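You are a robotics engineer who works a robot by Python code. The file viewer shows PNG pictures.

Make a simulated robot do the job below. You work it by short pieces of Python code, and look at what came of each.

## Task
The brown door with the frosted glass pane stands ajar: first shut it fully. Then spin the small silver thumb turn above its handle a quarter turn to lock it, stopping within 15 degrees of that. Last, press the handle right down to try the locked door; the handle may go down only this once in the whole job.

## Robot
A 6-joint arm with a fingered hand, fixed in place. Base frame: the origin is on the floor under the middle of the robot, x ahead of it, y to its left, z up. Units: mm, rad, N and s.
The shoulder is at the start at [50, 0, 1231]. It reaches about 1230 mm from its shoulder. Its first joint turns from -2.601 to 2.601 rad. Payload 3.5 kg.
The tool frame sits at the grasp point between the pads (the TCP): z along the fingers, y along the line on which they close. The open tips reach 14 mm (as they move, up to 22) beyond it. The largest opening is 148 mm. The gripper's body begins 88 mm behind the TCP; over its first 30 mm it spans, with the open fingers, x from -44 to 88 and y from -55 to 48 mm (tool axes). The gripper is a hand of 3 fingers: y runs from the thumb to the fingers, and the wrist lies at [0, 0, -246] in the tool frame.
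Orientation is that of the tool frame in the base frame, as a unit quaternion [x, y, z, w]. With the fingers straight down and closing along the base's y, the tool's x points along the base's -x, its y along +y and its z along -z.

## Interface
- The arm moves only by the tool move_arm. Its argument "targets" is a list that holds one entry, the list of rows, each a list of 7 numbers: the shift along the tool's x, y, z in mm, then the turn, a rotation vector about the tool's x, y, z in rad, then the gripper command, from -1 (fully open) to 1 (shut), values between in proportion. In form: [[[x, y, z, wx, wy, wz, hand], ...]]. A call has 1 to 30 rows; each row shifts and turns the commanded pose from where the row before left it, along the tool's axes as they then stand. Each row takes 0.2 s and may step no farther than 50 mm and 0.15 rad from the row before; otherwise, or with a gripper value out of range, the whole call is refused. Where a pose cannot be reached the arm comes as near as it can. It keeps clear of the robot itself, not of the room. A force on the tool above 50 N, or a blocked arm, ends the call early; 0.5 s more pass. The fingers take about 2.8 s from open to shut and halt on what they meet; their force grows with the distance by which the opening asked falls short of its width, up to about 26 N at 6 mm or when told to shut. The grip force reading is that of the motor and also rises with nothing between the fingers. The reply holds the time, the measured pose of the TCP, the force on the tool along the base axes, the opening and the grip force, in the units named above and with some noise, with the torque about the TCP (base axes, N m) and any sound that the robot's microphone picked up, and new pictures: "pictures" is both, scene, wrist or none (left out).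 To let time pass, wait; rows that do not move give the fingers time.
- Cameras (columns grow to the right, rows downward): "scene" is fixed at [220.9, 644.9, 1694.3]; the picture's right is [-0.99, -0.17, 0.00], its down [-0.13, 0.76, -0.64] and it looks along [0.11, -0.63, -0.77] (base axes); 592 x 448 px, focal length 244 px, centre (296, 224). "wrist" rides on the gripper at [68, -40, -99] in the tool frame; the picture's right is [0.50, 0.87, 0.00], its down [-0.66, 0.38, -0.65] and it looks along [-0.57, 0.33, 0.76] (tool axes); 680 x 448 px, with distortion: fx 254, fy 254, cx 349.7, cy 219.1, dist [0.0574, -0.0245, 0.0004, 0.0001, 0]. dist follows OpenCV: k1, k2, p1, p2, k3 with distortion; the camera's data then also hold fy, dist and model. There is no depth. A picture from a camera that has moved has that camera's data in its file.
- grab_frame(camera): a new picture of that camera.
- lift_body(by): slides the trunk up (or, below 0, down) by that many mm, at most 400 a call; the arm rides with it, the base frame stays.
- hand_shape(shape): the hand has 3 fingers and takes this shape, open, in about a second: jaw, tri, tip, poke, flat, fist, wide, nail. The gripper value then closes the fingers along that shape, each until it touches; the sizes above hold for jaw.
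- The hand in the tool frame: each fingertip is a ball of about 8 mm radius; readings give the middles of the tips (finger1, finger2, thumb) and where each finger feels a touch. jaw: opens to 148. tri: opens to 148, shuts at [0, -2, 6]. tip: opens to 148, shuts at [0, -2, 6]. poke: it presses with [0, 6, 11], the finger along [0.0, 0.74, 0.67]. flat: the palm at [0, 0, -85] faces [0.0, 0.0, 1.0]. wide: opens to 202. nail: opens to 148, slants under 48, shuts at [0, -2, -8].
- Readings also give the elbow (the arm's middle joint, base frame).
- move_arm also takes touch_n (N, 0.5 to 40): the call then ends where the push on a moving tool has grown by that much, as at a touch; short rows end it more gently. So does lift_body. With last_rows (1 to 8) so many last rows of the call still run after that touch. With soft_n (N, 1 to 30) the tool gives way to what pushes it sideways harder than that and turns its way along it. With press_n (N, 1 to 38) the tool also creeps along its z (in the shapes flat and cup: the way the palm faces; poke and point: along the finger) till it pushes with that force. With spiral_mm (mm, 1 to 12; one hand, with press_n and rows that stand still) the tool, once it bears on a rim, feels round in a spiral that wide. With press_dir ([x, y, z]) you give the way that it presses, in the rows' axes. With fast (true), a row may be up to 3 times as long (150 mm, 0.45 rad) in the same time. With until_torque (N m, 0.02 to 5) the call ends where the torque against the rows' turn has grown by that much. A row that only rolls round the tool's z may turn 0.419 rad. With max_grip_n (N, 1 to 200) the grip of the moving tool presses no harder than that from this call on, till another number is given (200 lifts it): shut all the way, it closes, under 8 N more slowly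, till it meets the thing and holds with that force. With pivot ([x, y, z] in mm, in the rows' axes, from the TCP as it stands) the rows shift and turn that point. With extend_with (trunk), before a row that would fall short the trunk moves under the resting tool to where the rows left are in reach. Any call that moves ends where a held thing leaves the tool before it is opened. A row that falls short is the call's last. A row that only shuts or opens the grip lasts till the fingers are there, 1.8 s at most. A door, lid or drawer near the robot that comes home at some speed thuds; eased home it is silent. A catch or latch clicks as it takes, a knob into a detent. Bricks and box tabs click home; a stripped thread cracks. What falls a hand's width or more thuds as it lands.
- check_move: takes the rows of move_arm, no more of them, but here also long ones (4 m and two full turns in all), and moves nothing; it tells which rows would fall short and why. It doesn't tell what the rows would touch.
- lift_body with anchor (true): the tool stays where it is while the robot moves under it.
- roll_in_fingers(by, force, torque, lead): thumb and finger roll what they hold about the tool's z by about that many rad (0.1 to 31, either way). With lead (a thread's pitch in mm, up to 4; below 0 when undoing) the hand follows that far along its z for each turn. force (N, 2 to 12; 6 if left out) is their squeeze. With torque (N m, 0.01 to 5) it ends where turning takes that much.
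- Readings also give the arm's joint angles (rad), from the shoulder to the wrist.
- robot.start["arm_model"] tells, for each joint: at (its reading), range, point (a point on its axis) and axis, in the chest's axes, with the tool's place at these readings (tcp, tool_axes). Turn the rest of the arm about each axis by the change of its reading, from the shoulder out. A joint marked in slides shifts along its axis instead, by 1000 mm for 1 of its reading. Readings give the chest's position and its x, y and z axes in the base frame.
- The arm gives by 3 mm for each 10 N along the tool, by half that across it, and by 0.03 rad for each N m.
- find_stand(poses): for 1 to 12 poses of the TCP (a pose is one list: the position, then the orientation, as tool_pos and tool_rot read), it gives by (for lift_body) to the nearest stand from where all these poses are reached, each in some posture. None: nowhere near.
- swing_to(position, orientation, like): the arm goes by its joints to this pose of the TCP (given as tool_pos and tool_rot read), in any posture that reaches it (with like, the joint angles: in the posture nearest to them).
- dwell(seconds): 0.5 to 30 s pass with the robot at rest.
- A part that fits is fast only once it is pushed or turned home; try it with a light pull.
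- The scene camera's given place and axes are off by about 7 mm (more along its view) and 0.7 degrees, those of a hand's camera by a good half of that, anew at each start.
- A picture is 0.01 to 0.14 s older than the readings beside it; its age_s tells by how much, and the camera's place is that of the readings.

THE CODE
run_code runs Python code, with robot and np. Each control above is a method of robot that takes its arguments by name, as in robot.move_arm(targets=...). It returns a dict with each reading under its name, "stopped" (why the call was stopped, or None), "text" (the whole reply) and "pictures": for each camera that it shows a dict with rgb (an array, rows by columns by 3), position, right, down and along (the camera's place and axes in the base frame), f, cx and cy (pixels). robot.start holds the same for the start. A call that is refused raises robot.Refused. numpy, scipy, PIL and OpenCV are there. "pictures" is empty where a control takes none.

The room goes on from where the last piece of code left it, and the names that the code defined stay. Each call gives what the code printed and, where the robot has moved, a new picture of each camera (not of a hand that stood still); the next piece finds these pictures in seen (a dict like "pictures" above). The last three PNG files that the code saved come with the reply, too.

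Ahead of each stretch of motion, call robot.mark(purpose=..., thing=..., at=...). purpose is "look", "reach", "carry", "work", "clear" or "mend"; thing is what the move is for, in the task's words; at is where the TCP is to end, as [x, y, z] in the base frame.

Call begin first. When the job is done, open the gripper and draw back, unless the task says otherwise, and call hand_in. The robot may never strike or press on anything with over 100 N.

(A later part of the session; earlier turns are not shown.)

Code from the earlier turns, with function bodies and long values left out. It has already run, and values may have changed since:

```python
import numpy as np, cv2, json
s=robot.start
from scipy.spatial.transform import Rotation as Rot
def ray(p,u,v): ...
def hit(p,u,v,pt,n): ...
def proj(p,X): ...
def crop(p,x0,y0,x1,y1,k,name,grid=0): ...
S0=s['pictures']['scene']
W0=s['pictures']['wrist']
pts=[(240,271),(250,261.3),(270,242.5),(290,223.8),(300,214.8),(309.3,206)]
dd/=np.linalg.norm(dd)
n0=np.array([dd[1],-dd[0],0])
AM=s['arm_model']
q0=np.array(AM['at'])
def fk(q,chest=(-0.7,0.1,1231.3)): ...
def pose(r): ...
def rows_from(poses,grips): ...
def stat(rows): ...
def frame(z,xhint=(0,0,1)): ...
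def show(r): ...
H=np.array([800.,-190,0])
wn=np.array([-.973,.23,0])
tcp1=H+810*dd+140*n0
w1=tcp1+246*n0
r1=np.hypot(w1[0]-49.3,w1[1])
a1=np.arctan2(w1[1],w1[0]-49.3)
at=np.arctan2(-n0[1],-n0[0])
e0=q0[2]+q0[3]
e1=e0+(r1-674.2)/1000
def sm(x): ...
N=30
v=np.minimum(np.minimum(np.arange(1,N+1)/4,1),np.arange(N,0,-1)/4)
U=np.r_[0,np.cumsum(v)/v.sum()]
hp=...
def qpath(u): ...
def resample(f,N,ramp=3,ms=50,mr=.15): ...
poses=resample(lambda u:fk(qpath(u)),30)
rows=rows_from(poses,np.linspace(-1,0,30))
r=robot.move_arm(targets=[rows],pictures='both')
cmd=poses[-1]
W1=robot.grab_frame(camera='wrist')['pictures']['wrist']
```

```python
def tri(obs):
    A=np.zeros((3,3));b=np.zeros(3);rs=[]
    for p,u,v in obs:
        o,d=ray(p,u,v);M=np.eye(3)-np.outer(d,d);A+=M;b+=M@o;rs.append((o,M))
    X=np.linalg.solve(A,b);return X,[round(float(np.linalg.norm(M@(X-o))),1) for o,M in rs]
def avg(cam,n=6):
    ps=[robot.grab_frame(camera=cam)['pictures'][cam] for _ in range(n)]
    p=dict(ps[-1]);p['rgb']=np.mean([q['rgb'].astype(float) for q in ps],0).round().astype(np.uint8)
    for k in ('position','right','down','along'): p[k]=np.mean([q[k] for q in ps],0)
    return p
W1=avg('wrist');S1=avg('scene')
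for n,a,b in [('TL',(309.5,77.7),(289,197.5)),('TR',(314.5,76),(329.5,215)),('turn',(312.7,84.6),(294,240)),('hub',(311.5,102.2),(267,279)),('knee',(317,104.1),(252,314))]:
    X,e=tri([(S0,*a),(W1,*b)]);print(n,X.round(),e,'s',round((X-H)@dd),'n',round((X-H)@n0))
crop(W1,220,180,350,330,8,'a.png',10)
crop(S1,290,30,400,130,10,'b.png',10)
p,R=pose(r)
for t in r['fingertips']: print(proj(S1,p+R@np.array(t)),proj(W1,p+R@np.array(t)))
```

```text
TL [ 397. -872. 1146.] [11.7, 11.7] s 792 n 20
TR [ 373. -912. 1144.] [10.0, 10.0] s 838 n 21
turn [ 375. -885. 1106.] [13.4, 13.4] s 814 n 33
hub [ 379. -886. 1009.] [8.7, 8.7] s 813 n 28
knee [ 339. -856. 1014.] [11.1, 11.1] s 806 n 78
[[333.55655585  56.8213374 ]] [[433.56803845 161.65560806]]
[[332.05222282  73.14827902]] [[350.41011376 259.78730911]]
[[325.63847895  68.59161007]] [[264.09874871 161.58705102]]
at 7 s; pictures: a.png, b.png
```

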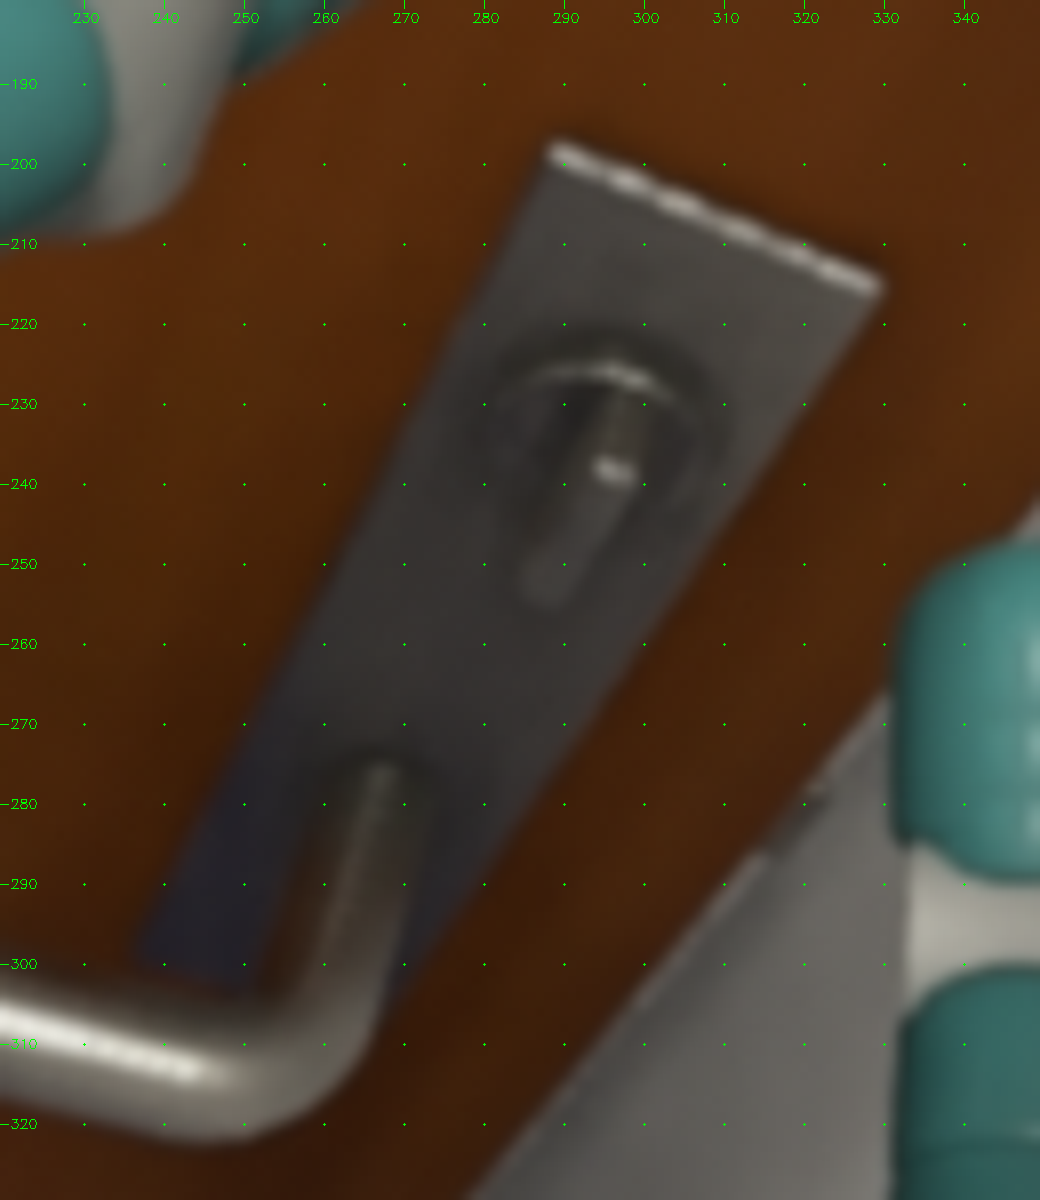

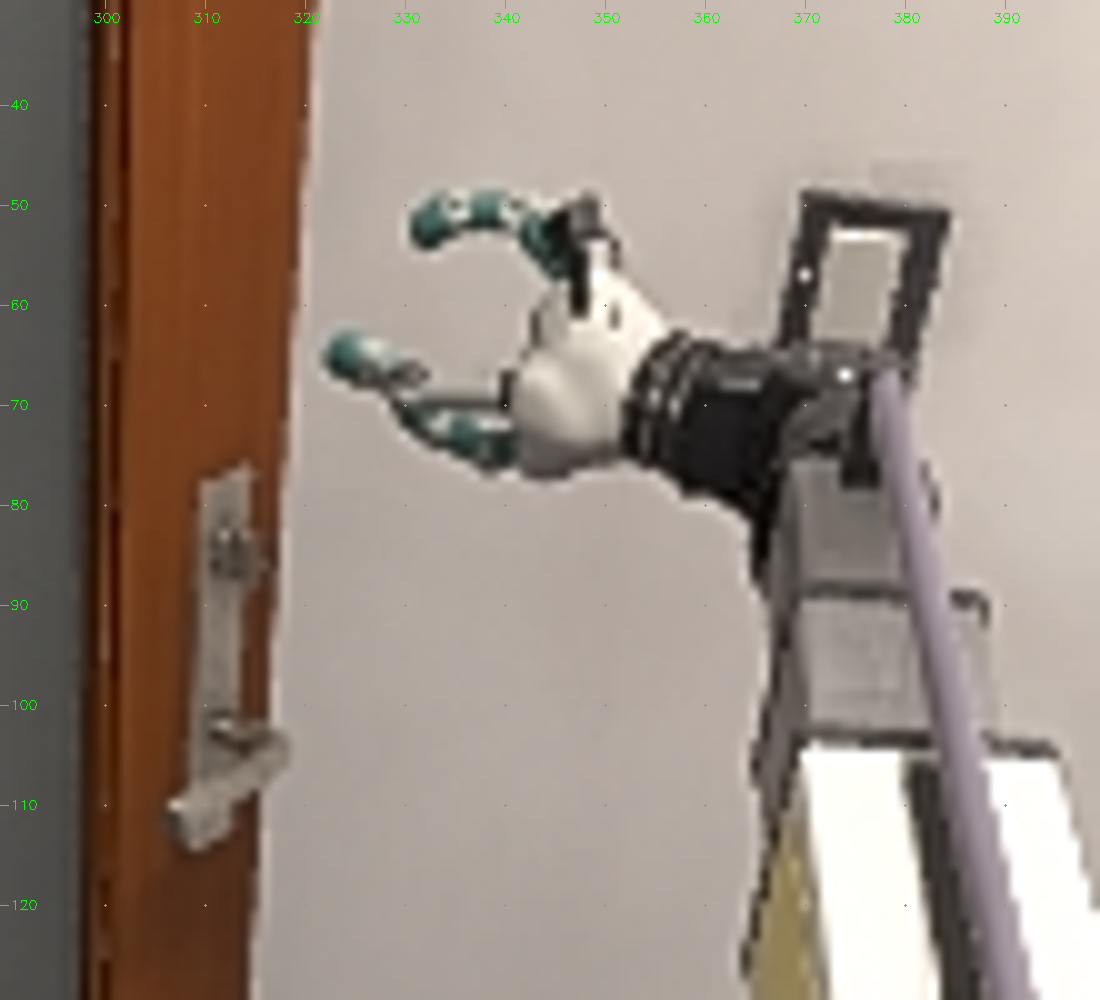

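```python
from scipy.optimize import least_squares
pa,Ra=pose(s)
obs=[(pa+Ra@np.array(s['fingertips'][1]),(176.5,205.3)),(pa+Ra@np.array(s['fingertips'][0]),(211.4,209.6)),(p+R@np.array(r['fingertips'][0]),(332.3,52.5)),(p+R@np.array(r['fingertips'][2]),(323.8,64.8))]
for X,uv in obs: print(proj(S0,X),uv)
def adj(P,x):
    Q=dict(P);Rr=Rot.from_rotvec(x[:3]).as_matrix()
    for k in ('right','down','along'):Q[k]=Rr@P[k]
    Q['position']=P['position']+x[3:6];return Q
f=lambda x:np.r_[np.concatenate([(proj(adj(S0,x),X)[0]-uv)/.6 for X,uv in obs]),x[:3]/.01,x[3:]/6]
xs=least_squares(f,np.zeros(6),x_scale=[.01]*3+[5]*3).x;print(np.degrees(xs[:3]),xs[3:],f(xs).round(1))
SC=adj(S0,xs)
for n,a,b in [('TL',(309.5,77.7),(288.5,198.5)),('TR',(314.5,76),(329.5,215.5)),('turn',(312.7,84.6),(294,240)),('hub',(311.5,102.2),(267,279)),('knee',(317,104.1),(252,314))]:
    X,e=tri([(SC,*a),(W1,*b)]);print(n,X.round(),e,'s',round((X-H)@dd),'n',round((X-H)@n0))
P=np.array([hit(SC,u,v,[0,0,8],[0,0,1]) for u,v in pts]);print(P.round())
d_=P[-1]-P[0];print(np.linalg.norm(d_),np.degrees(np.arctan2(-d_[0],-d_[1])))
P2=np.array([hit(SC,u,v,[0,0,0],[0,0,1]) for u,v in [(219.5,306),(228,292),(237.5,277.5),(239.5,272),(520/3-.5,1140/3-.5),(311.5,192),(343,201.5)]]);print(P2.round())
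d_=P2[2]-P2[4];print(np.degrees(np.arctan2(-d_[0],-d_[1])))
print('hinge knuckle',tri([(SC,235.5,258),(W0,277,12)]))
crop(S1,150,100,260,280,6,'a.png',10)
```

```text
[[179.91979688 208.65449909]] (176.5, 205.3)
[[213.4260724  212.94273158]] (211.4, 209.6)
[[333.55655585  56.8213374 ]] (332.3, 52.5)
[[325.63847895  68.59161007]] (323.8, 64.8)
[ 0.47706928  0.47441778 -0.21122129] [-1.03911407  0.38414865 -3.78579282] [ 0.9  0.  -0.9  0.2 -0.4  0.4  0.4 -0.3  0.8  0.8 -0.4 -0.2  0.1 -0.6]
TL [ 392. -870. 1136.] [1.5, 1.5] s 793 n 25
TR [ 369. -912. 1133.] [0.6, 0.6] s 840 n 25
turn [ 372. -887. 1093.] [2.8, 2.8] s 818 n 35
hub [ 377. -890.  993.] [1.5, 1.5] s 817 n 29
knee [ 336. -860.  996.] [1.8, 1.8] s 811 n 79
[[ 781. -169.    8.]
 [ 730. -265.    8.]
 [ 616. -467.    8.]
 [ 487. -694.    8.]
 [ 416. -814.    8.]
 [ 347. -938.    8.]]
883.2860411505171 29.455536141791374
[[  841.   113.     0.]
 [  817.     5.     0.]
 [  785.  -117.     0.]
 [  785.  -164.     0.]
 [  953.   575.     0.]
 [  351. -1140.     0.]
 [   34. -1061.    -0.]]
13.622791304609443
hinge knuckle (array([ 784.34877189, -171.01085321,  194.24439246]), [2.8, 2.8])
at 7 s; pictures: a.png
```

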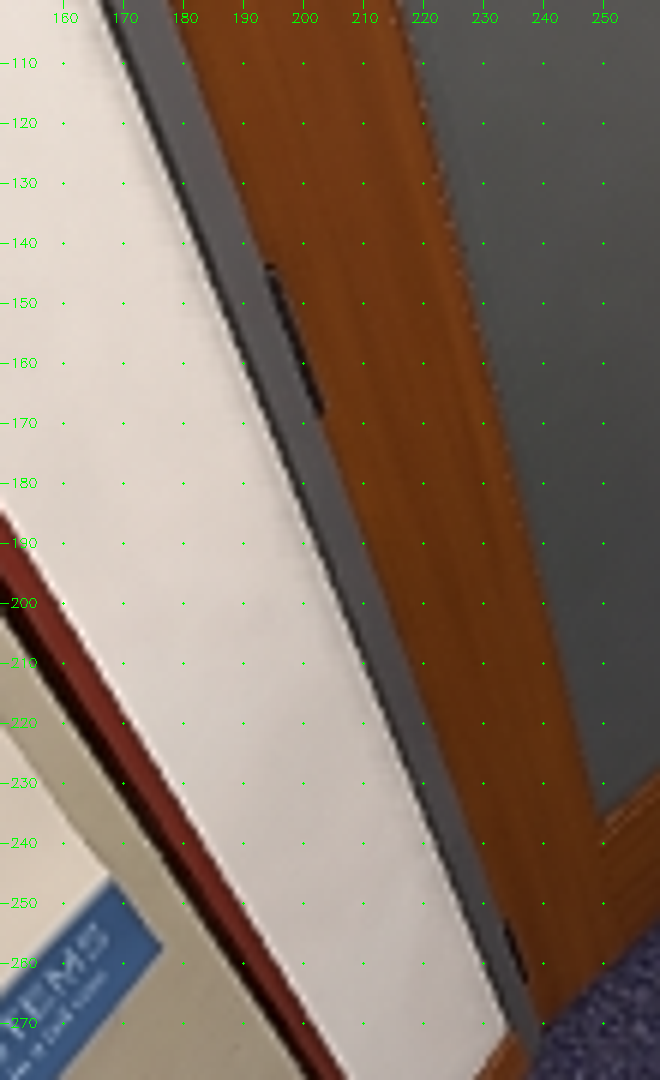

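```python
H=np.array([783.,-170,0])
def dirs(deg):
    a=np.radians(deg);d=np.array([-np.sin(a),-np.cos(a),0]);return d,np.array([d[1],-d[0],0])
ZW=cmd[0][2]
def dpose(deg,s_,n_,z=None):
    d,n=dirs(deg);p=H+s_*d+n_*n;p[2]=ZW if z is None else z;return p,frame(-n)
d0,n0=dirs(29.4)
s_now=(cmd[0]-H)@d0;n_now=(cmd[0]-H)@n0;print(s_now,n_now)
steps=np.array([10,16,18,16,13,10,7,5,5,5,6,7,8,9,10,10,10,10,10,10,10,10,10,10,10,10,9,8,6,4.])
c=np.cumsum(steps);gap=n_now-14
poses=[cmd]
for x in c:
    if x<gap: poses.append(dpose(29.4,s_now+(803-s_now)*sm(x/70),n_now-x))
    else: ang=29.4-np.degrees((x-gap)/803);poses.append(dpose(ang,803,14))
print(ang)
rows=rows_from(poses,np.minimum(np.arange(1,31)/6,1)*0.97);stat(rows)
ck=robot.check_move(targets=[rows])['text'];print(ck)
if 'every row' in ck:
    robot.mark(purpose='work',thing='brown door',at=[float(x) for x in poses[-1][0]])
    r=robot.move_arm(targets=[rows],pictures='both');show(r);cmd=poses[-1]
```

```text
819.8194433564344 111.99478981642372
16.270831940303168
30 rows; max step 19.1 max turn 0.012
every row is in reach
fingertips at the last pose, as now bent (base frame): [[545.0, -960.0, 1269.0], [545.0, -961.0, 1192.0], [564.0, -896.0, 1231.0]]
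t: 13.0
tool_pos: [543.6, -936.0, 1230.8]
tool_rot: [0.701, -0.101, 0.699, 0.103]
wrist_force: [-4.0, 3.8, -1.0]
wrist_torque: [-0.02, -0.02, -0.05]
finger_gap: 0.0
grasp_force: 26.0
shape: jaw
fingertips: [[5.9, 2.8, 5.5], [-4.6, 2.7, 5.7], [0.6, -6.3, 5.2]]
joint angles: [1.281, 0.0, 0.225, 0.239, 1.567, -0.991, 0.0]
elbow: [279.9, -769.3, 1230.2]
joints allow a turn about the tool's z of: [2.967, -2.967]
trunk travel left (down, up): [-746.0, 224.0]
chest position: [-1.1, 0.1, 1231.8]
chest axes: [[1.0, -0.0003, 0.0003], [0.0003, 1.0, -0.0001], [-0.0003, 0.0001, 1.0]]
at 13 s; pictures: scene, wrist
```

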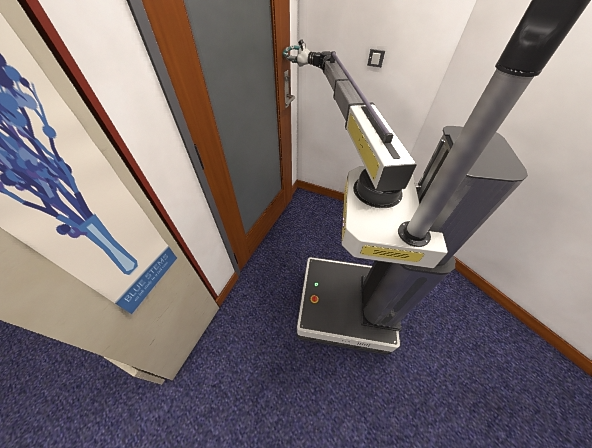

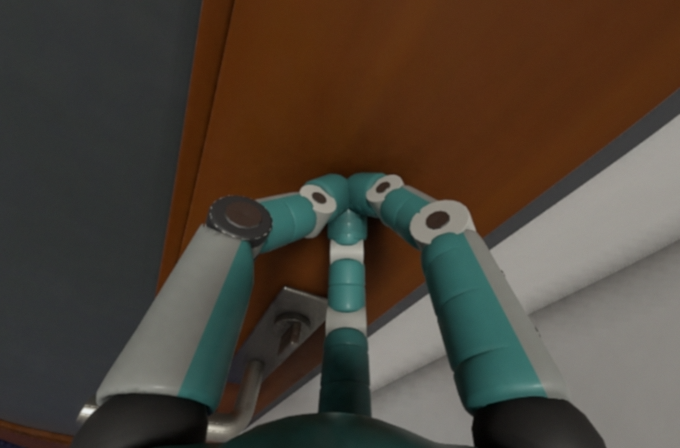

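```python
W2=avg('wrist',4);r2=r
steps=np.r_[[3,4,4,4,4,3],[2]*20];c=np.cumsum(steps)
poses=[cmd]+[dpose(ang-np.degrees(x/803),803,14) for x in c]
rows=rows_from(poses,0.97);stat(rows)
ck=robot.check_move(targets=[rows])['text'];print(ck)
robot.mark(purpose='work',thing='brown door',at=[float(x) for x in dpose(13.6,803,14)[0]])
r=robot.move_arm(targets=[rows],touch_n=22,pictures='both');show(r)
p,R=pose(r);v=p-H;print('angle',np.degrees(np.arctan2(-v[0],-v[1]))-np.degrees(14/803))
```

```text
26 rows; max step 4.0 max turn 0.005
every row is in reach
fingertips at the last pose, as now bent (base frame): [[611.0, -957.0, 1236.0], [611.0, -957.0, 1226.0], [612.0, -948.0, 1231.0]]
t: 17.2
tool_pos: [574.9, -945.7, 1229.9]
tool_rot: [0.703, -0.083, 0.701, 0.084]
wrist_force: [-8.3, 2.4, -3.9]
wrist_torque: [0.01, 0.04, -0.01]
finger_gap: 0.0
grasp_force: 26.7
shape: jaw
fingertips: [[3.8, 2.8, 5.9], [-5.6, 1.9, 6.2], [0.6, -6.3, 5.2]]
joint angles: [1.26, 0.0, 0.241, 0.253, 1.566, -1.021, 0.0]
elbow: [305.3, -794.3, 1231.4]
joints allow a turn about the tool's z of: [2.967, -2.967]
trunk travel left (down, up): [-746.0, 224.0]
chest position: [-1.2, -0.2, 1231.8]
chest axes: [[1.0, 0.0015, 0.0006], [-0.0015, 1.0, 0.0002], [-0.0006, -0.0002, 1.0]]
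heard: click
stopped in row 18: the force on the tool changed by as much as was asked; the commanded pose now lies on the row's line, as far along as the tool got
angle 14.018422127957466
at 17 s; pictures: scene, wrist
```

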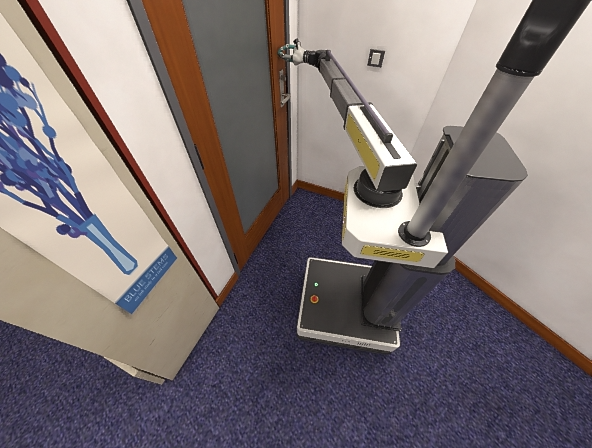

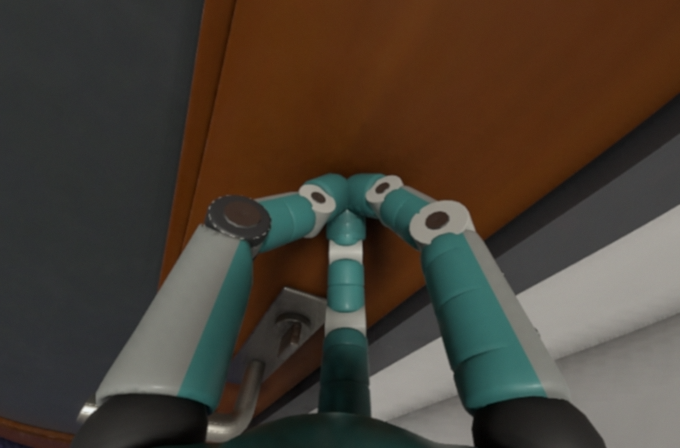

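```python
W3=avg('wrist',6);r3=r;S3=avg('scene')
crop(W3,220,270,340,400,8,'a.png',10)
crop(W3,50,350,280,448,5,'b.png',10)
crop(S3,220,20,330,280,5,'c.png',10)
p,R=pose(r3);print(R.round(3))
```

```text
[[ 0.003 -0.235  0.972]
 [ 0.001 -0.972 -0.235]
 [ 1.     0.002 -0.003]]
at 17 s; pictures: a.png, b.png, c.png
```

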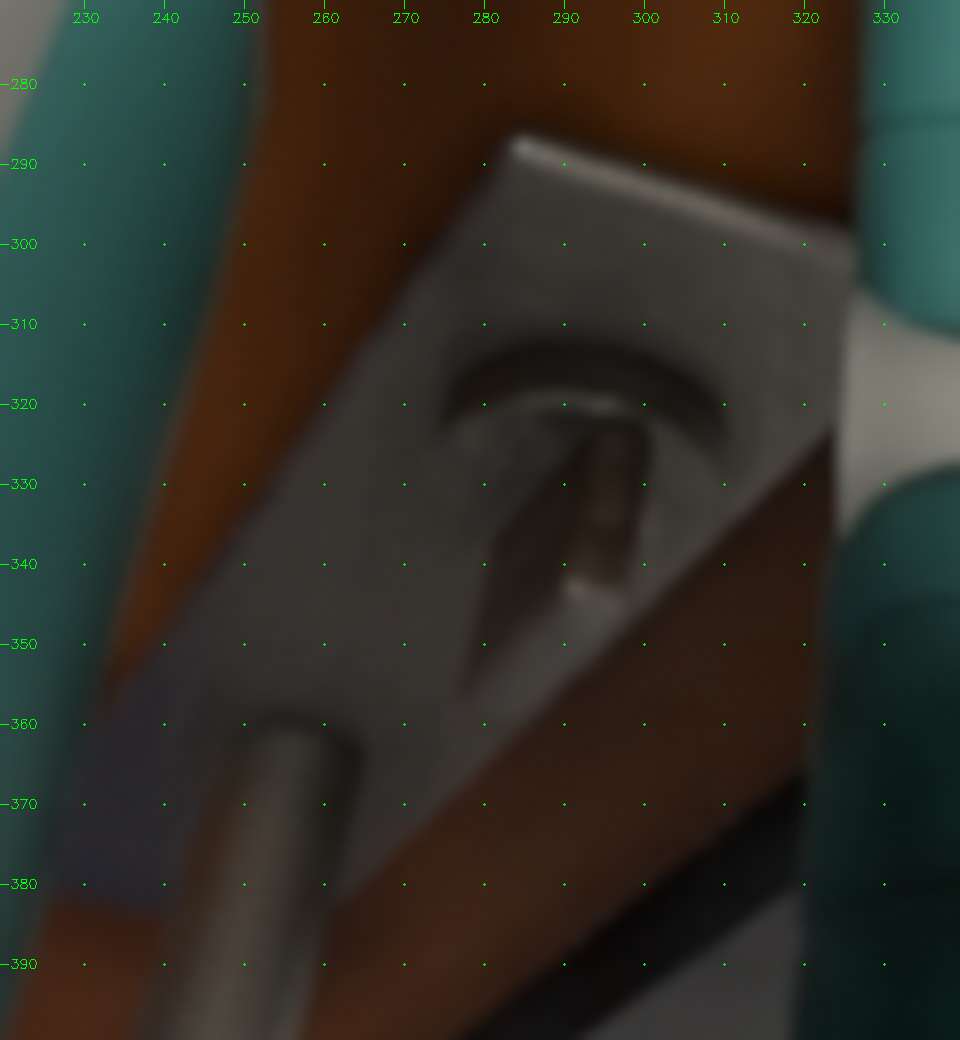

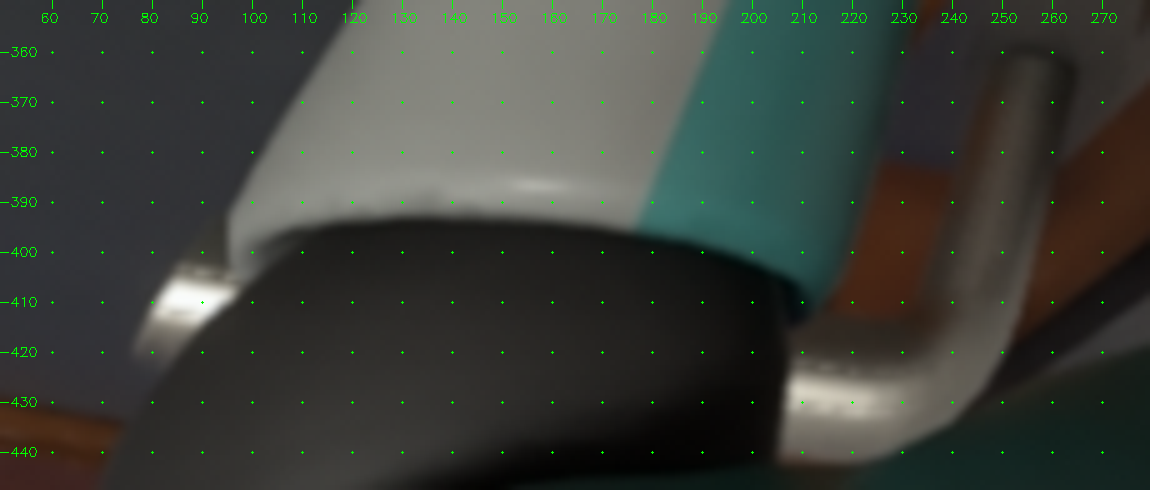

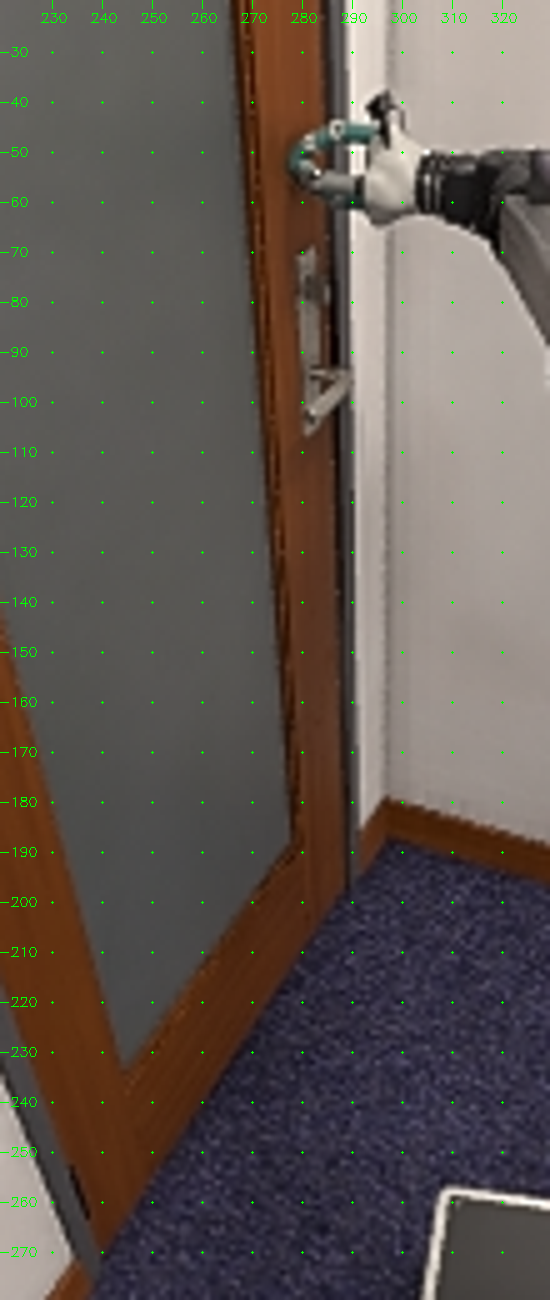

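```python
ANG=14.0;D,Nn=dirs(ANG)
def dc(X): return np.array([(X-H)@D,(X-H)@Nn,X[2]])
def hd(P,u,v,n_): return dc(hit(P,u,v,H+n_*Nn,Nn))
print('tcp',dc(pose(r3)[0]))
for n_ in (3,): 
    print('TL',hd(W3,283.5,288.5,n_).round(1),'top',hd(W3,325,302.5,n_).round(1),'Redge',hd(W3,322,324,n_).round(1),hd(W3,265,380,n_).round(1),'Ledge',hd(W3,240,349,n_).round(1),'bot',hd(W3,232,382,n_).round(1))
for n_ in (6,9,12): print(n_,'blade base top',hd(W3,297.5,322,n_).round(1),'base bottom left',hd(W3,281,337,n_).round(1))
for n_ in (22,26,30,34): print(n_,'blade front top',hd(W3,294,343.5,n_).round(1),'front bottom',hd(W3,280.5,358.5,n_).round(1))
print('hub top',hd(W3,257,358.5,3).round(1))
print('door edge',hd(W3,500,243,0).round(1),hd(W3,675,98,0).round(1),hd(W3,300,381,0).round(1),'glass bead',hd(W3,234,2,0).round(1),hd(W3,197,190,0).round(1))
# W1 rotated with the door
def rotcam(P,deg):
    Rr=Rot.from_rotvec([0,0,np.radians(deg)]).as_matrix();Q=dict(P)
    for k in ('right','down','along'):Q[k]=Rr@P[k]
    Q['position']=H+Rr@(P['position']-H);return Q
for a in (15.2,15.4,15.6):
    W1r=rotcam(W1,a)
    print(a,[ (dc(X).round(1),e) for X,e in [tri([(W1r,288,199),(W3,283.5,288.5)]),tri([(W1r,296.3,238.5),(W3,294,343.5)])]])
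```

```text
tcp [ 803.00234135   14.25972622 1229.9       ]
TL [ 803.9    3.  1132.5] top [ 839.1    3.  1131. ] Redge [ 852.2    3.  1099. ] [852.7   3.  941.9] Ledge [ 803.6    3.  1013.3] bot [819.9   3.  915.8]
6 blade base top [ 830.4    6.  1097. ] base bottom left [ 828.     6.  1064.3]
9 blade base top [ 828.6    9.  1102.7] base bottom left [ 826.3    9.  1070.8]
12 blade base top [ 826.8   12.  1108.4] base bottom left [ 824.5   12.  1077.4]
22 blade front top [ 831.7   22.  1093.9] front bottom [ 832.6   22.  1060.8]
26 blade front top [ 828.8   26.  1102.9] front bottom [ 829.7   26.  1071.2]
30 blade front top [ 825.9   30.  1111.9] front bottom [ 826.7   30.  1081.7]
34 blade front top [ 822.9   34.  1120.9] front bottom [ 823.8   34.  1092.1]
hub top [825.2   3.  998.9]
door edge [ 904.2    0.  1244.8] [ 894.7    0.  1337.5] [894.1   0.  950.5] glass bead [ 732.2   -0.  1277.5] [ 733.4   -0.  1190.9]
15.2 [(array([ 801.9,    7.3, 1138.7]), [0.5, 0.5]), (array([ 824.,   32., 1116.]), [0.5, 0.5])]
15.4 [(array([ 801.2,   10. , 1142.9]), [0.3, 0.3]), (array([ 822.7,   34.1, 1121. ]), [0.2, 0.2])]
15.6 [(array([ 800.4,   12.7, 1147.1]), [0.1, 0.1]), (array([ 821.4,   36.2, 1125.9]), [0.0, 0.0])]
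at 17 s; pictures: none, as the robot has not moved
```

```python
def gcmd(gap): return 1-2*gap/148
p,R=pose(r3);start=dpose(ANG,803,13);start=(start[0],frame(-dirs(13.5)[1]))
goal=dpose(ANG,828,85);goal=(goal[0],frame(-dirs(13.7)[1]))
from scipy.spatial.transform import Slerp
def lerp(a,b,u,ur=None):
    ur=u if ur is None else ur
    return a[0]+(b[0]-a[0])*u, a[1]@Rot.from_rotvec(Rot.from_matrix(a[1].T@b[1]).as_rotvec()*ur).as_matrix()
U=[0,.08,.25,.5,.75,.92,1]
poses=[(dpose(ANG,803+25*u**2,13+72*u)[0],lerp(start,goal,u)[1]) for u in U]
rows=rows_from(poses,[.97,.8,.6,gcmd(48),gcmd(48),gcmd(48)]);stat(rows)
robot.mark(purpose='clear',thing='brown door',at=[float(x) for x in goal[0]])
r=robot.move_arm(targets=[rows],pictures='both');show(r);cmd=goal
W4=avg('wrist',6);r4=r
robot.mark(purpose='reach',thing='thumb turn',at=[float(goal[0][0]),float(goal[0][1]),1089.])
r=robot.lift_body(by=-142);show(r)
W5=avg('wrist',6);r5=r
print(dc(pose(r4)[0]),dc(pose(r5)[0]),pose(r5)[1].round(3))
crop(W4,220,190,380,360,6,'a.png',10)
crop(W5,230,20,450,280,4,'b.png',10)
```

```text
6 rows; max step 19.6 max turn 0.001
t: 18.9
tool_pos: [501.7, -952.2, 1230.5]
tool_rot: [0.704, -0.081, 0.701, 0.082]
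wrist_force: [0.7, 0.7, -0.6]
wrist_torque: [0.02, -0.02, 0.0]
finger_gap: 47.3
grasp_force: 0.1
shape: jaw
fingertips: [[26.9, 15.1, 6.3], [-25.7, 14.9, 4.5], [-0.8, -31.8, 5.7]]
joint angles: [1.339, 0.0, 0.234, 0.246, 1.567, -1.103, 0.0]
elbow: [240.4, -798.6, 1229.7]
joints allow a turn about the tool's z of: [2.967, -2.967]
trunk travel left (down, up): [-746.0, 224.0]
chest position: [-0.7, -0.1, 1231.8]
chest axes: [[1.0, -0.0001, 0.0], [0.0001, 1.0, 0.0001], [0.0, -0.0001, 1.0]]
t: 21.1
tool_pos: [501.2, -952.9, 1088.9]
tool_rot: [0.702, -0.083, 0.702, 0.083]
wrist_force: [-0.6, 0.0, -0.2]
wrist_torque: [-0.03, 0.03, 0.01]
finger_gap: 48.5
grasp_force: 0.1
shape: jaw
fingertips: [[26.4, 15.6, 5.2], [-26.9, 16.0, 5.1], [-0.8, -31.8, 5.7]]
joint angles: [1.339, 0.0, 0.234, 0.246, 1.569, -1.103, -0.002]
elbow: [239.4, -798.8, 1092.3]
trunk travel left (down, up): [-604.0, 366.0]
chest position: [0.7, 0.1, 1089.6]
chest axes: [[1.0, 0.0, 0.0], [0.0, 1.0, 0.0001], [0.0, -0.0001, 1.0]]
[ 827.01794633   83.71288106 1230.5       ] [ 827.81811428   84.0286836  1088.9       ] [[-0.    -0.233  0.972]
 [ 0.    -0.972 -0.233]
 [ 1.     0.    -0.   ]]
at 21 s; pictures: scene, wrist, a.png, b.png
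```

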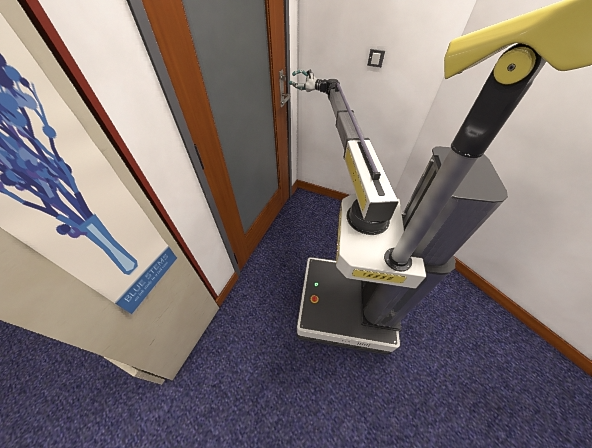

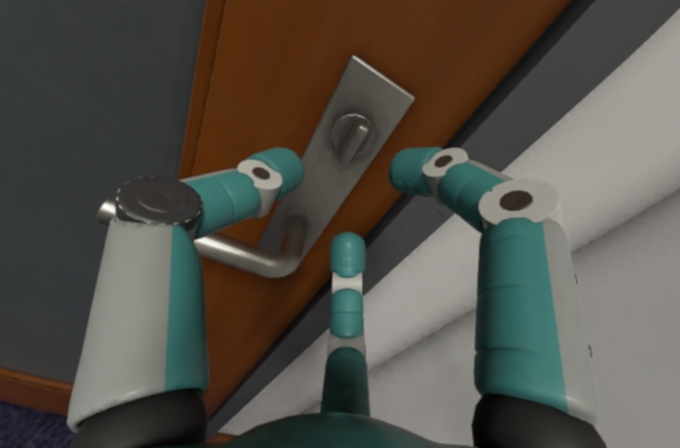

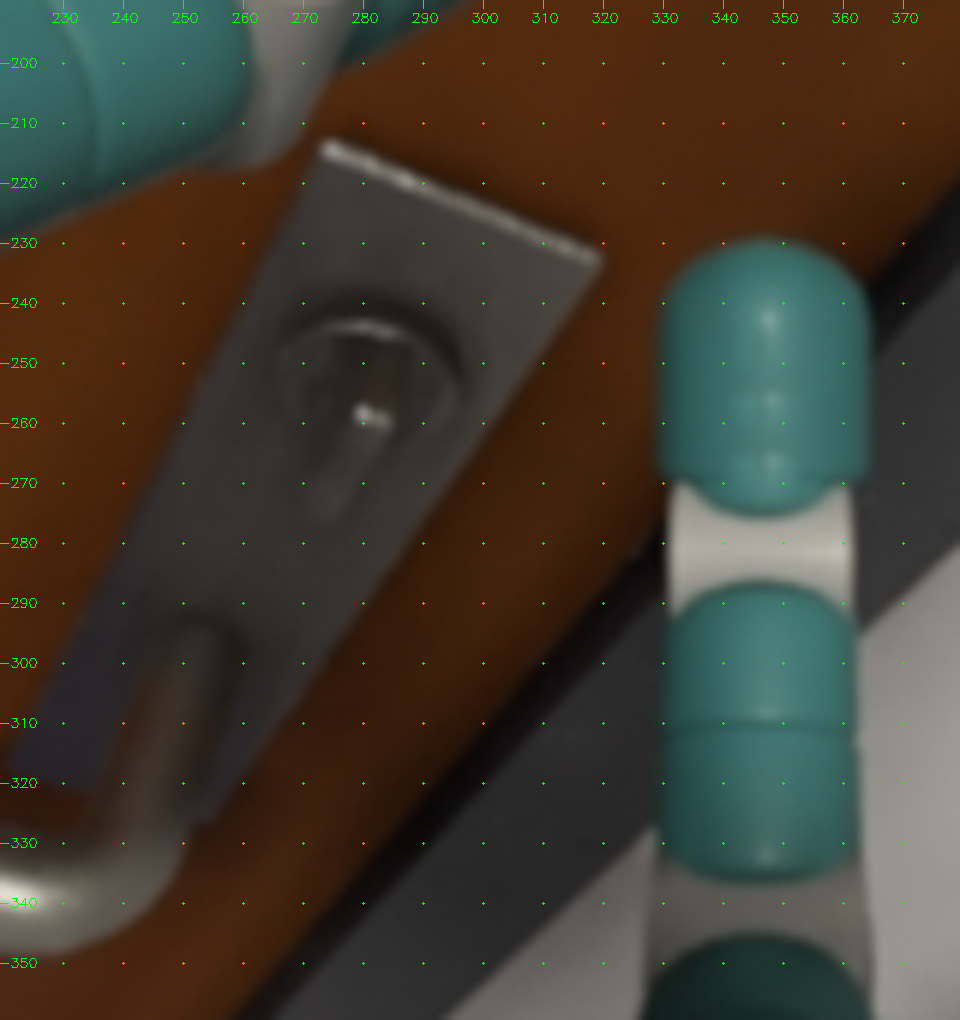

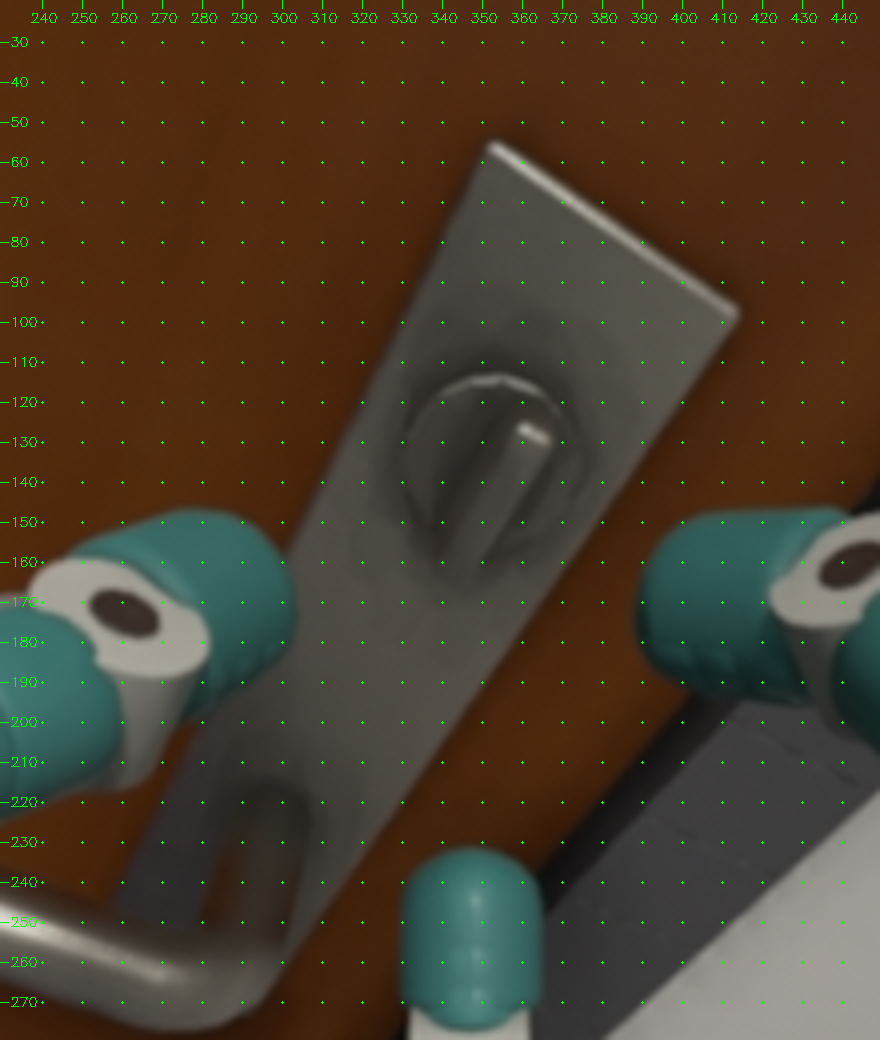

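```python
for n,o in [('TL',[(W4,273.3,214.7),(W5,351.8,56.5)]),('TR',[(W4,319.5,233.5),(W5,413.7,98.7)]),('blade top front',[(W4,281.7,259.2),(W5,363,128.3)]),('blade bottom front',[(W4,273.3,276.5),(W5,343.5,163)]),('hub top',[(W4,253,293.5),(W5,298.5,214.5)]),('rose top',[(W4,284,244.5),(W5,361.5,116.5)])]:
    X,e=tri(o);print(n,dc(X).round(1),e)
X,e=tri([(W4,273.3,214.7),(W5,351.8,56.5)]);print(proj(W3,X),(283.5,288.5))
X,e=tri([(W4,281.7,259.2),(W5,363,128.3)]);print(proj(W3,X),(294,343.5))
p,R=pose(r5)
tips=np.mean([r4['fingertips'],r5['fingertips']],0)
print(tips,proj(W5,p+tips@R.T))
g=(np.clip(W5['rgb']/255.*1.6,0,1)*255).astype(np.uint8)
crop(g,315,100,390,180,13,'a.png',5)
crop(g,80,170,330,290,5,'b.png',10)
crop(W4,60,260,300,370,5,'c.png',10)
```

```text
TL [ 803.3    5.8 1134.6] [0.8, 0.8]
TR [ 849.4    5.9 1134.8] [1.0, 1.0]
blade top front [ 825.7   30.2 1110.1] [1.0, 1.0]
blade bottom front [ 826.6   32.9 1085.5] [1.5, 1.5]
hub top [ 822.1   11.7 1012.3] [1.7, 1.7]
rose top [ 824.3   13.3 1110.9] [0.6, 0.6]
[[282.96362056 290.13848086]] (283.5, 288.5)
[[292.86896964 344.60808846]] (294, 343.5)
[[ 26.65  15.35   5.75]
 [-26.3   15.45   4.8 ]
 [ -0.8  -31.8    5.7 ]] [[405.61677706 177.42183815]
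 [349.29264629 246.06360572]
 [289.20785174 177.63570897]]
at 21 s; pictures: a.png, b.png, c.png
```

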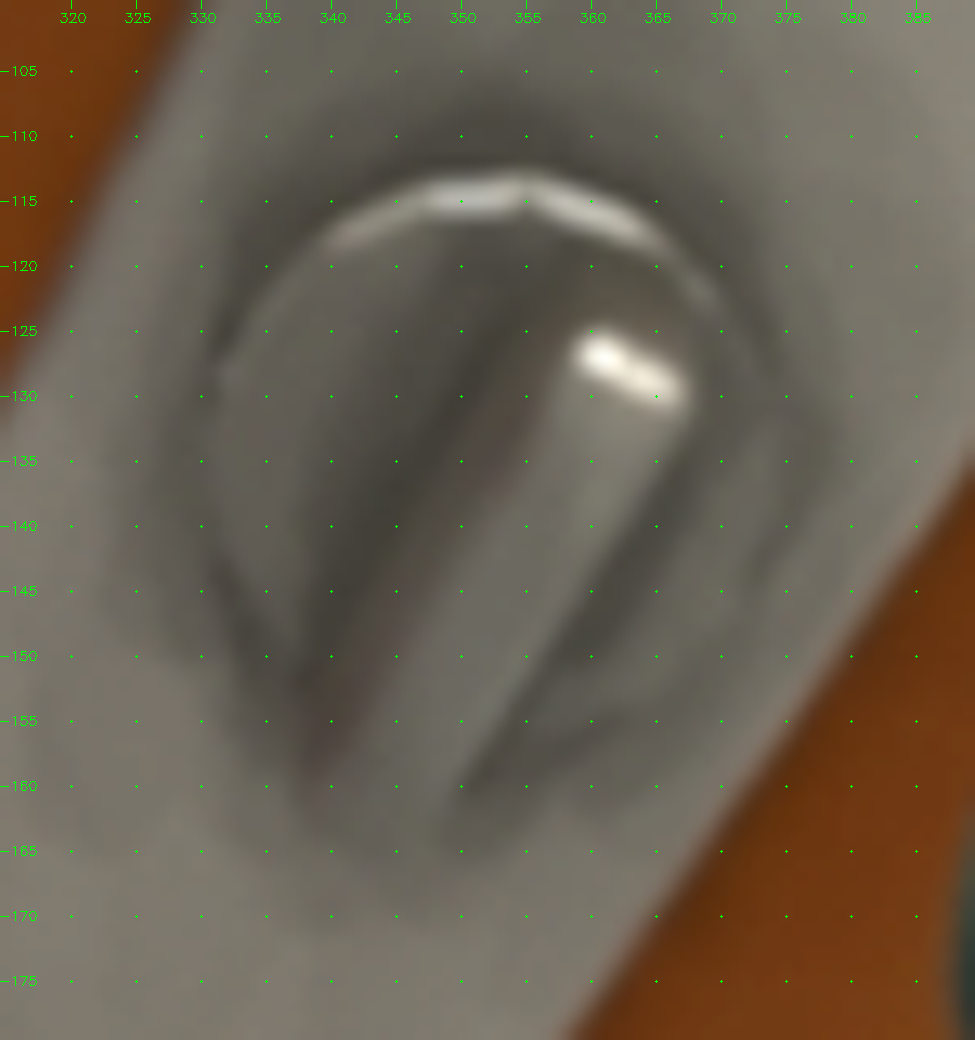

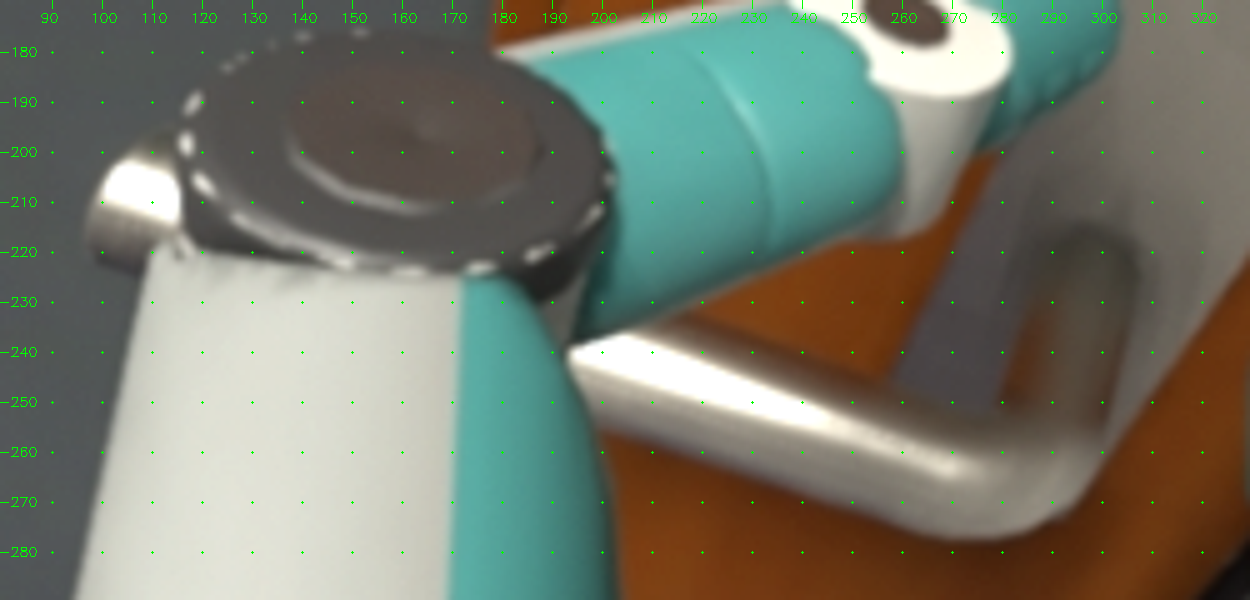

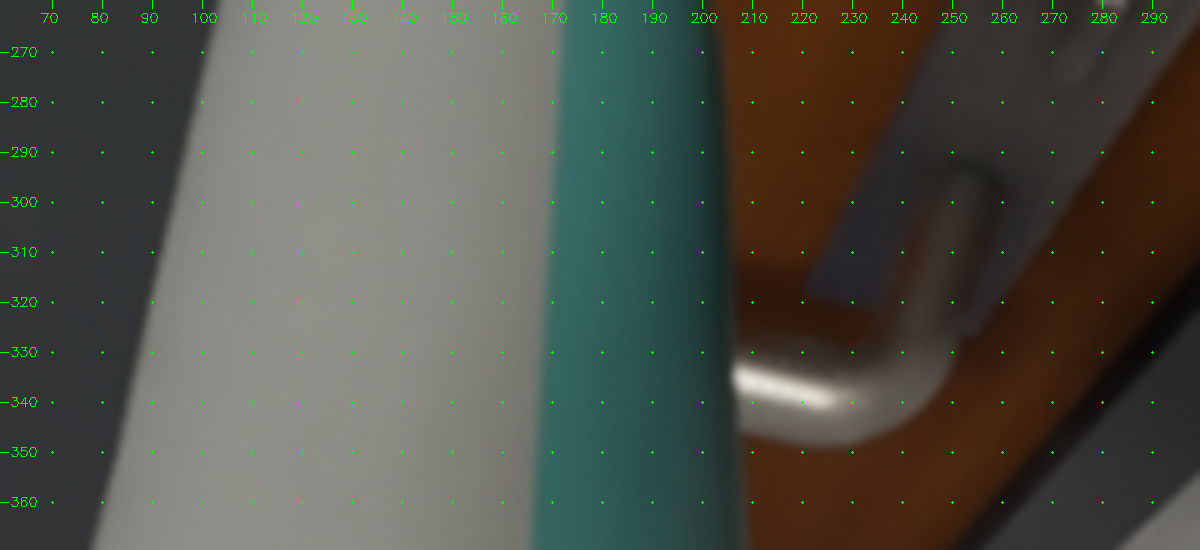

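```python
def wadj(P,x):
    # mount error in the camera's own axes
    Q=dict(P);M=np.stack([P['right'],P['down'],P['along']],1);M2=M@Rot.from_rotvec(x[:3]).as_matrix()
    Q['right'],Q['down'],Q['along']=M2.T;Q['position']=P['position']+M@x[3:6];return Q
def wc(c): return H+c[0]*D+c[1]*Nn+np.array([0,0,c[2]])
def res(x,ret=False):
    sc,hw,npl,zt,nb,zbt,zbb,n3=x[6:14]
    A3,A4,A5=[wadj(P,x) for P in (W3,W4,W5)]
    A3=dict(A3);A3['position']=A3['position']+n3*Nn
    o=[]
    for P,c,uv,sg in [(A4,(sc-hw,npl,zt),(273.3,214.7),.7),(A5,(sc-hw,npl,zt),(351.8,56.5),.7),(A3,(sc-hw,npl,zt),(283.5,288.5),.7),
                   (A4,(sc+hw,npl,zt),(319.5,233.5),.7),(A5,(sc+hw,npl,zt),(413.7,98.7),.7),
                   (A4,(sc,nb,zbt),(281.7,259.2),.7),(A5,(sc,nb,zbt),(363.2,128.3),.7),(A3,(sc,nb,zbt),(294,343.5),.7),
                   (A4,(sc,nb,zbb),(273.3,276.5),1.5),(A5,(sc,nb,zbb),(343.5,164),1.5),(A3,(sc,nb,zbb),(280.5,358.5),1.5)]:
        o+=list((proj(P,wc(c))[0]-uv)/sg)
    for P,uv,sgn in [(A5,(330,219),1),(A5,(370,166),1),(A5,(310,143),-1),(A5,(270,221),-1),(A4,(262,315),1),(A4,(230,301),-1),(A3,(322,324),1),(A3,(240,349),-1)]:
        o.append((hd(P,*uv,npl)[0]-(sc+sgn*hw))/1.5)
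    p,R=pose(r5);t=proj(A5,p+tips@R.T)
    o+=[(t[1,0]-347.5)/1,((t[0,0]+t[2,0])/2-346.2)/1,((t[0,1]+t[2,1])/2-176)/3,(npl-5)/2.5,n3/1.]
    return np.r_[o,x[:3]/.005,x[3:6]/2.5]
x0=np.r_[np.zeros(6),826,23,5,1134,30,1110,1082,0]
sol=least_squares(res,x0,x_scale=[.005]*3+[2]*11);xw=sol.x
print(np.degrees(xw[:3]).round(2),xw[3:].round(1));print(sol.fun.round(1));print(np.sqrt(np.diag(np.linalg.inv(sol.jac.T@sol.jac)))[6:].round(1))
A5=wadj(W5,xw);A4=wadj(W4,xw);A3=wadj(W3,xw)
rim=[(331,130),(334,122.5),(340,117.5),(350,114.8),(360,116),(369,122.5),(374,133),(373,143),(333,143),(366,153)]
for n_ in (9,11,13):
    Q=np.array([hd(A5,u,v,n_) for u,v in rim])[:,[0,2]]
    c=least_squares(lambda c:np.hypot(*(Q-c[:2]).T)-c[2],[826,1095,15]);print(n_,c.x.round(1),np.abs(c.fun).max().round(1))
```

```text
[ 0.32 -0.26  0.28] [1.3000e+00 1.0000e+00 3.0000e-01 8.2650e+02 2.3100e+01 5.2000e+00
 1.1351e+03 2.9500e+01 1.1103e+03 1.0831e+03 6.0000e-01]
[-1.  -0.7 -0.1 -0.1 -0.3  0.5 -0.9 -0.9  0.2  0.1 -0.1 -0.4  1.5  1.
  0.1  0.3 -1.  -1.  -0.6  0.3  0.4 -0.8 -0.7  1.  -0.  -0.9 -0.5  0.3
  0.5 -0.9  0.8 -0.6  0.3  0.1  0.6  1.1 -0.9  1.   0.5  0.4  0.1]
[0.9 0.2 1.7 1.4 1.8 1.4 1.7 0.6]
9 [ 827.  1095.1   15.2] 0.8
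11 [ 826.5 1095.8   15. ] 0.8
13 [ 826.1 1096.5   14.9] 0.8
at 21 s; pictures: none, as the robot has not moved
```

```python
def meas(n=10):
    rs=[robot.grab_frame(camera='wrist') for _ in range(n)]
    if 'tool_pos' not in rs[0]: return None
    p=np.mean([x['tool_pos'] for x in rs],0);R=Rot.from_quat([x['tool_rot'] for x in rs]).mean().as_matrix()
    return (p,R),np.mean([x['wrist_force'] for x in rs],0),np.mean([x['wrist_torque'] for x in rs],0),np.mean([x['fingertips'] for x in rs],0)
m=meas();print(m if m is None else (dc(m[0][0]),m[0][1].round(4),m[1:],))
cur=m[0] if m else pose(r5)
ZW=(cur[0]-246*cur[1][:,2])[2];print(ZW)
YAW=13.6
def tpose(c,b,phi,yaw=None):
    # pose that puts tool point b at door coords c, rolled by phi, wrist at height ZW
    X=wc(c);b=np.array(b,float);zh=-dirs(YAW if yaw is None else yaw)[1];t=0
    for _ in range(8):
        R=frame(zh*np.cos(t)+np.array([0,0,np.sin(t)]))@Rot.from_rotvec([0,0,phi]).as_matrix()
        p=X-R@b;t-=((p-246*R[:,2])[2]-ZW)/(250*np.cos(t))
    return p,R
CT=(826.5,23,1096.);BT=(0,-3,6)
c0=dc(cur[0]+cur[1]@np.array(BT));print(c0)
U=[.1,.3,.55,.76,.9,.97,1]
poses=[cur]+[tpose((c0[0]+(CT[0]-c0[0])*sm(u*1.3),c0[1]+(CT[1]-c0[1])*u,c0[2]+(CT[2]-c0[2])*sm(u*1.3)),BT,0) for u in U]
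rows=rows_from(poses,[gcmd(g) for g in (46,42,38,34,32,32,32)]);stat(rows)
ck=robot.check_move(targets=[rows])['text'];print(ck)
if 'every row' in ck:
    robot.mark(purpose='reach',thing='thumb turn',at=[float(x) for x in poses[-1][0]])
    r=robot.move_arm(targets=[rows],pictures='both');show(r);cmd=poses[-1]
    W6=avg('wrist',4);print(dc(pose(r)[0]),dc(cmd[0]))
    g=(np.clip(W6['rgb']/255.*1.6,0,1)*255).astype(np.uint8)
    crop(g,270,120,430,290,6,'a.png',10)
    print(proj(wadj(W6,xw),[wc((826.5,29.5,1110.3)),wc((826.5,29.5,1082))]))
```

```text
None
1088.9
[ 824.76440625   78.05583945 1088.9       ]
7 rows; max step 17.2 max turn 2.834
would fall short: row 1, 2, 3, 4, 5, 6, 7 (row 1: the arm can't take that pose from this posture; short by 6.0 mm and 0.175 rad; no clear posture reaches the last pose from here; with extend_with the robot looks for a place from which the rows are in reach)
fingertips at the last pose, as now bent (base frame): [[582.0, -990.0, 1105.0], [532.0, -979.0, 1089.0], [568.0, -939.0, 1096.0]]
at 21 s; pictures: scene, wrist
```

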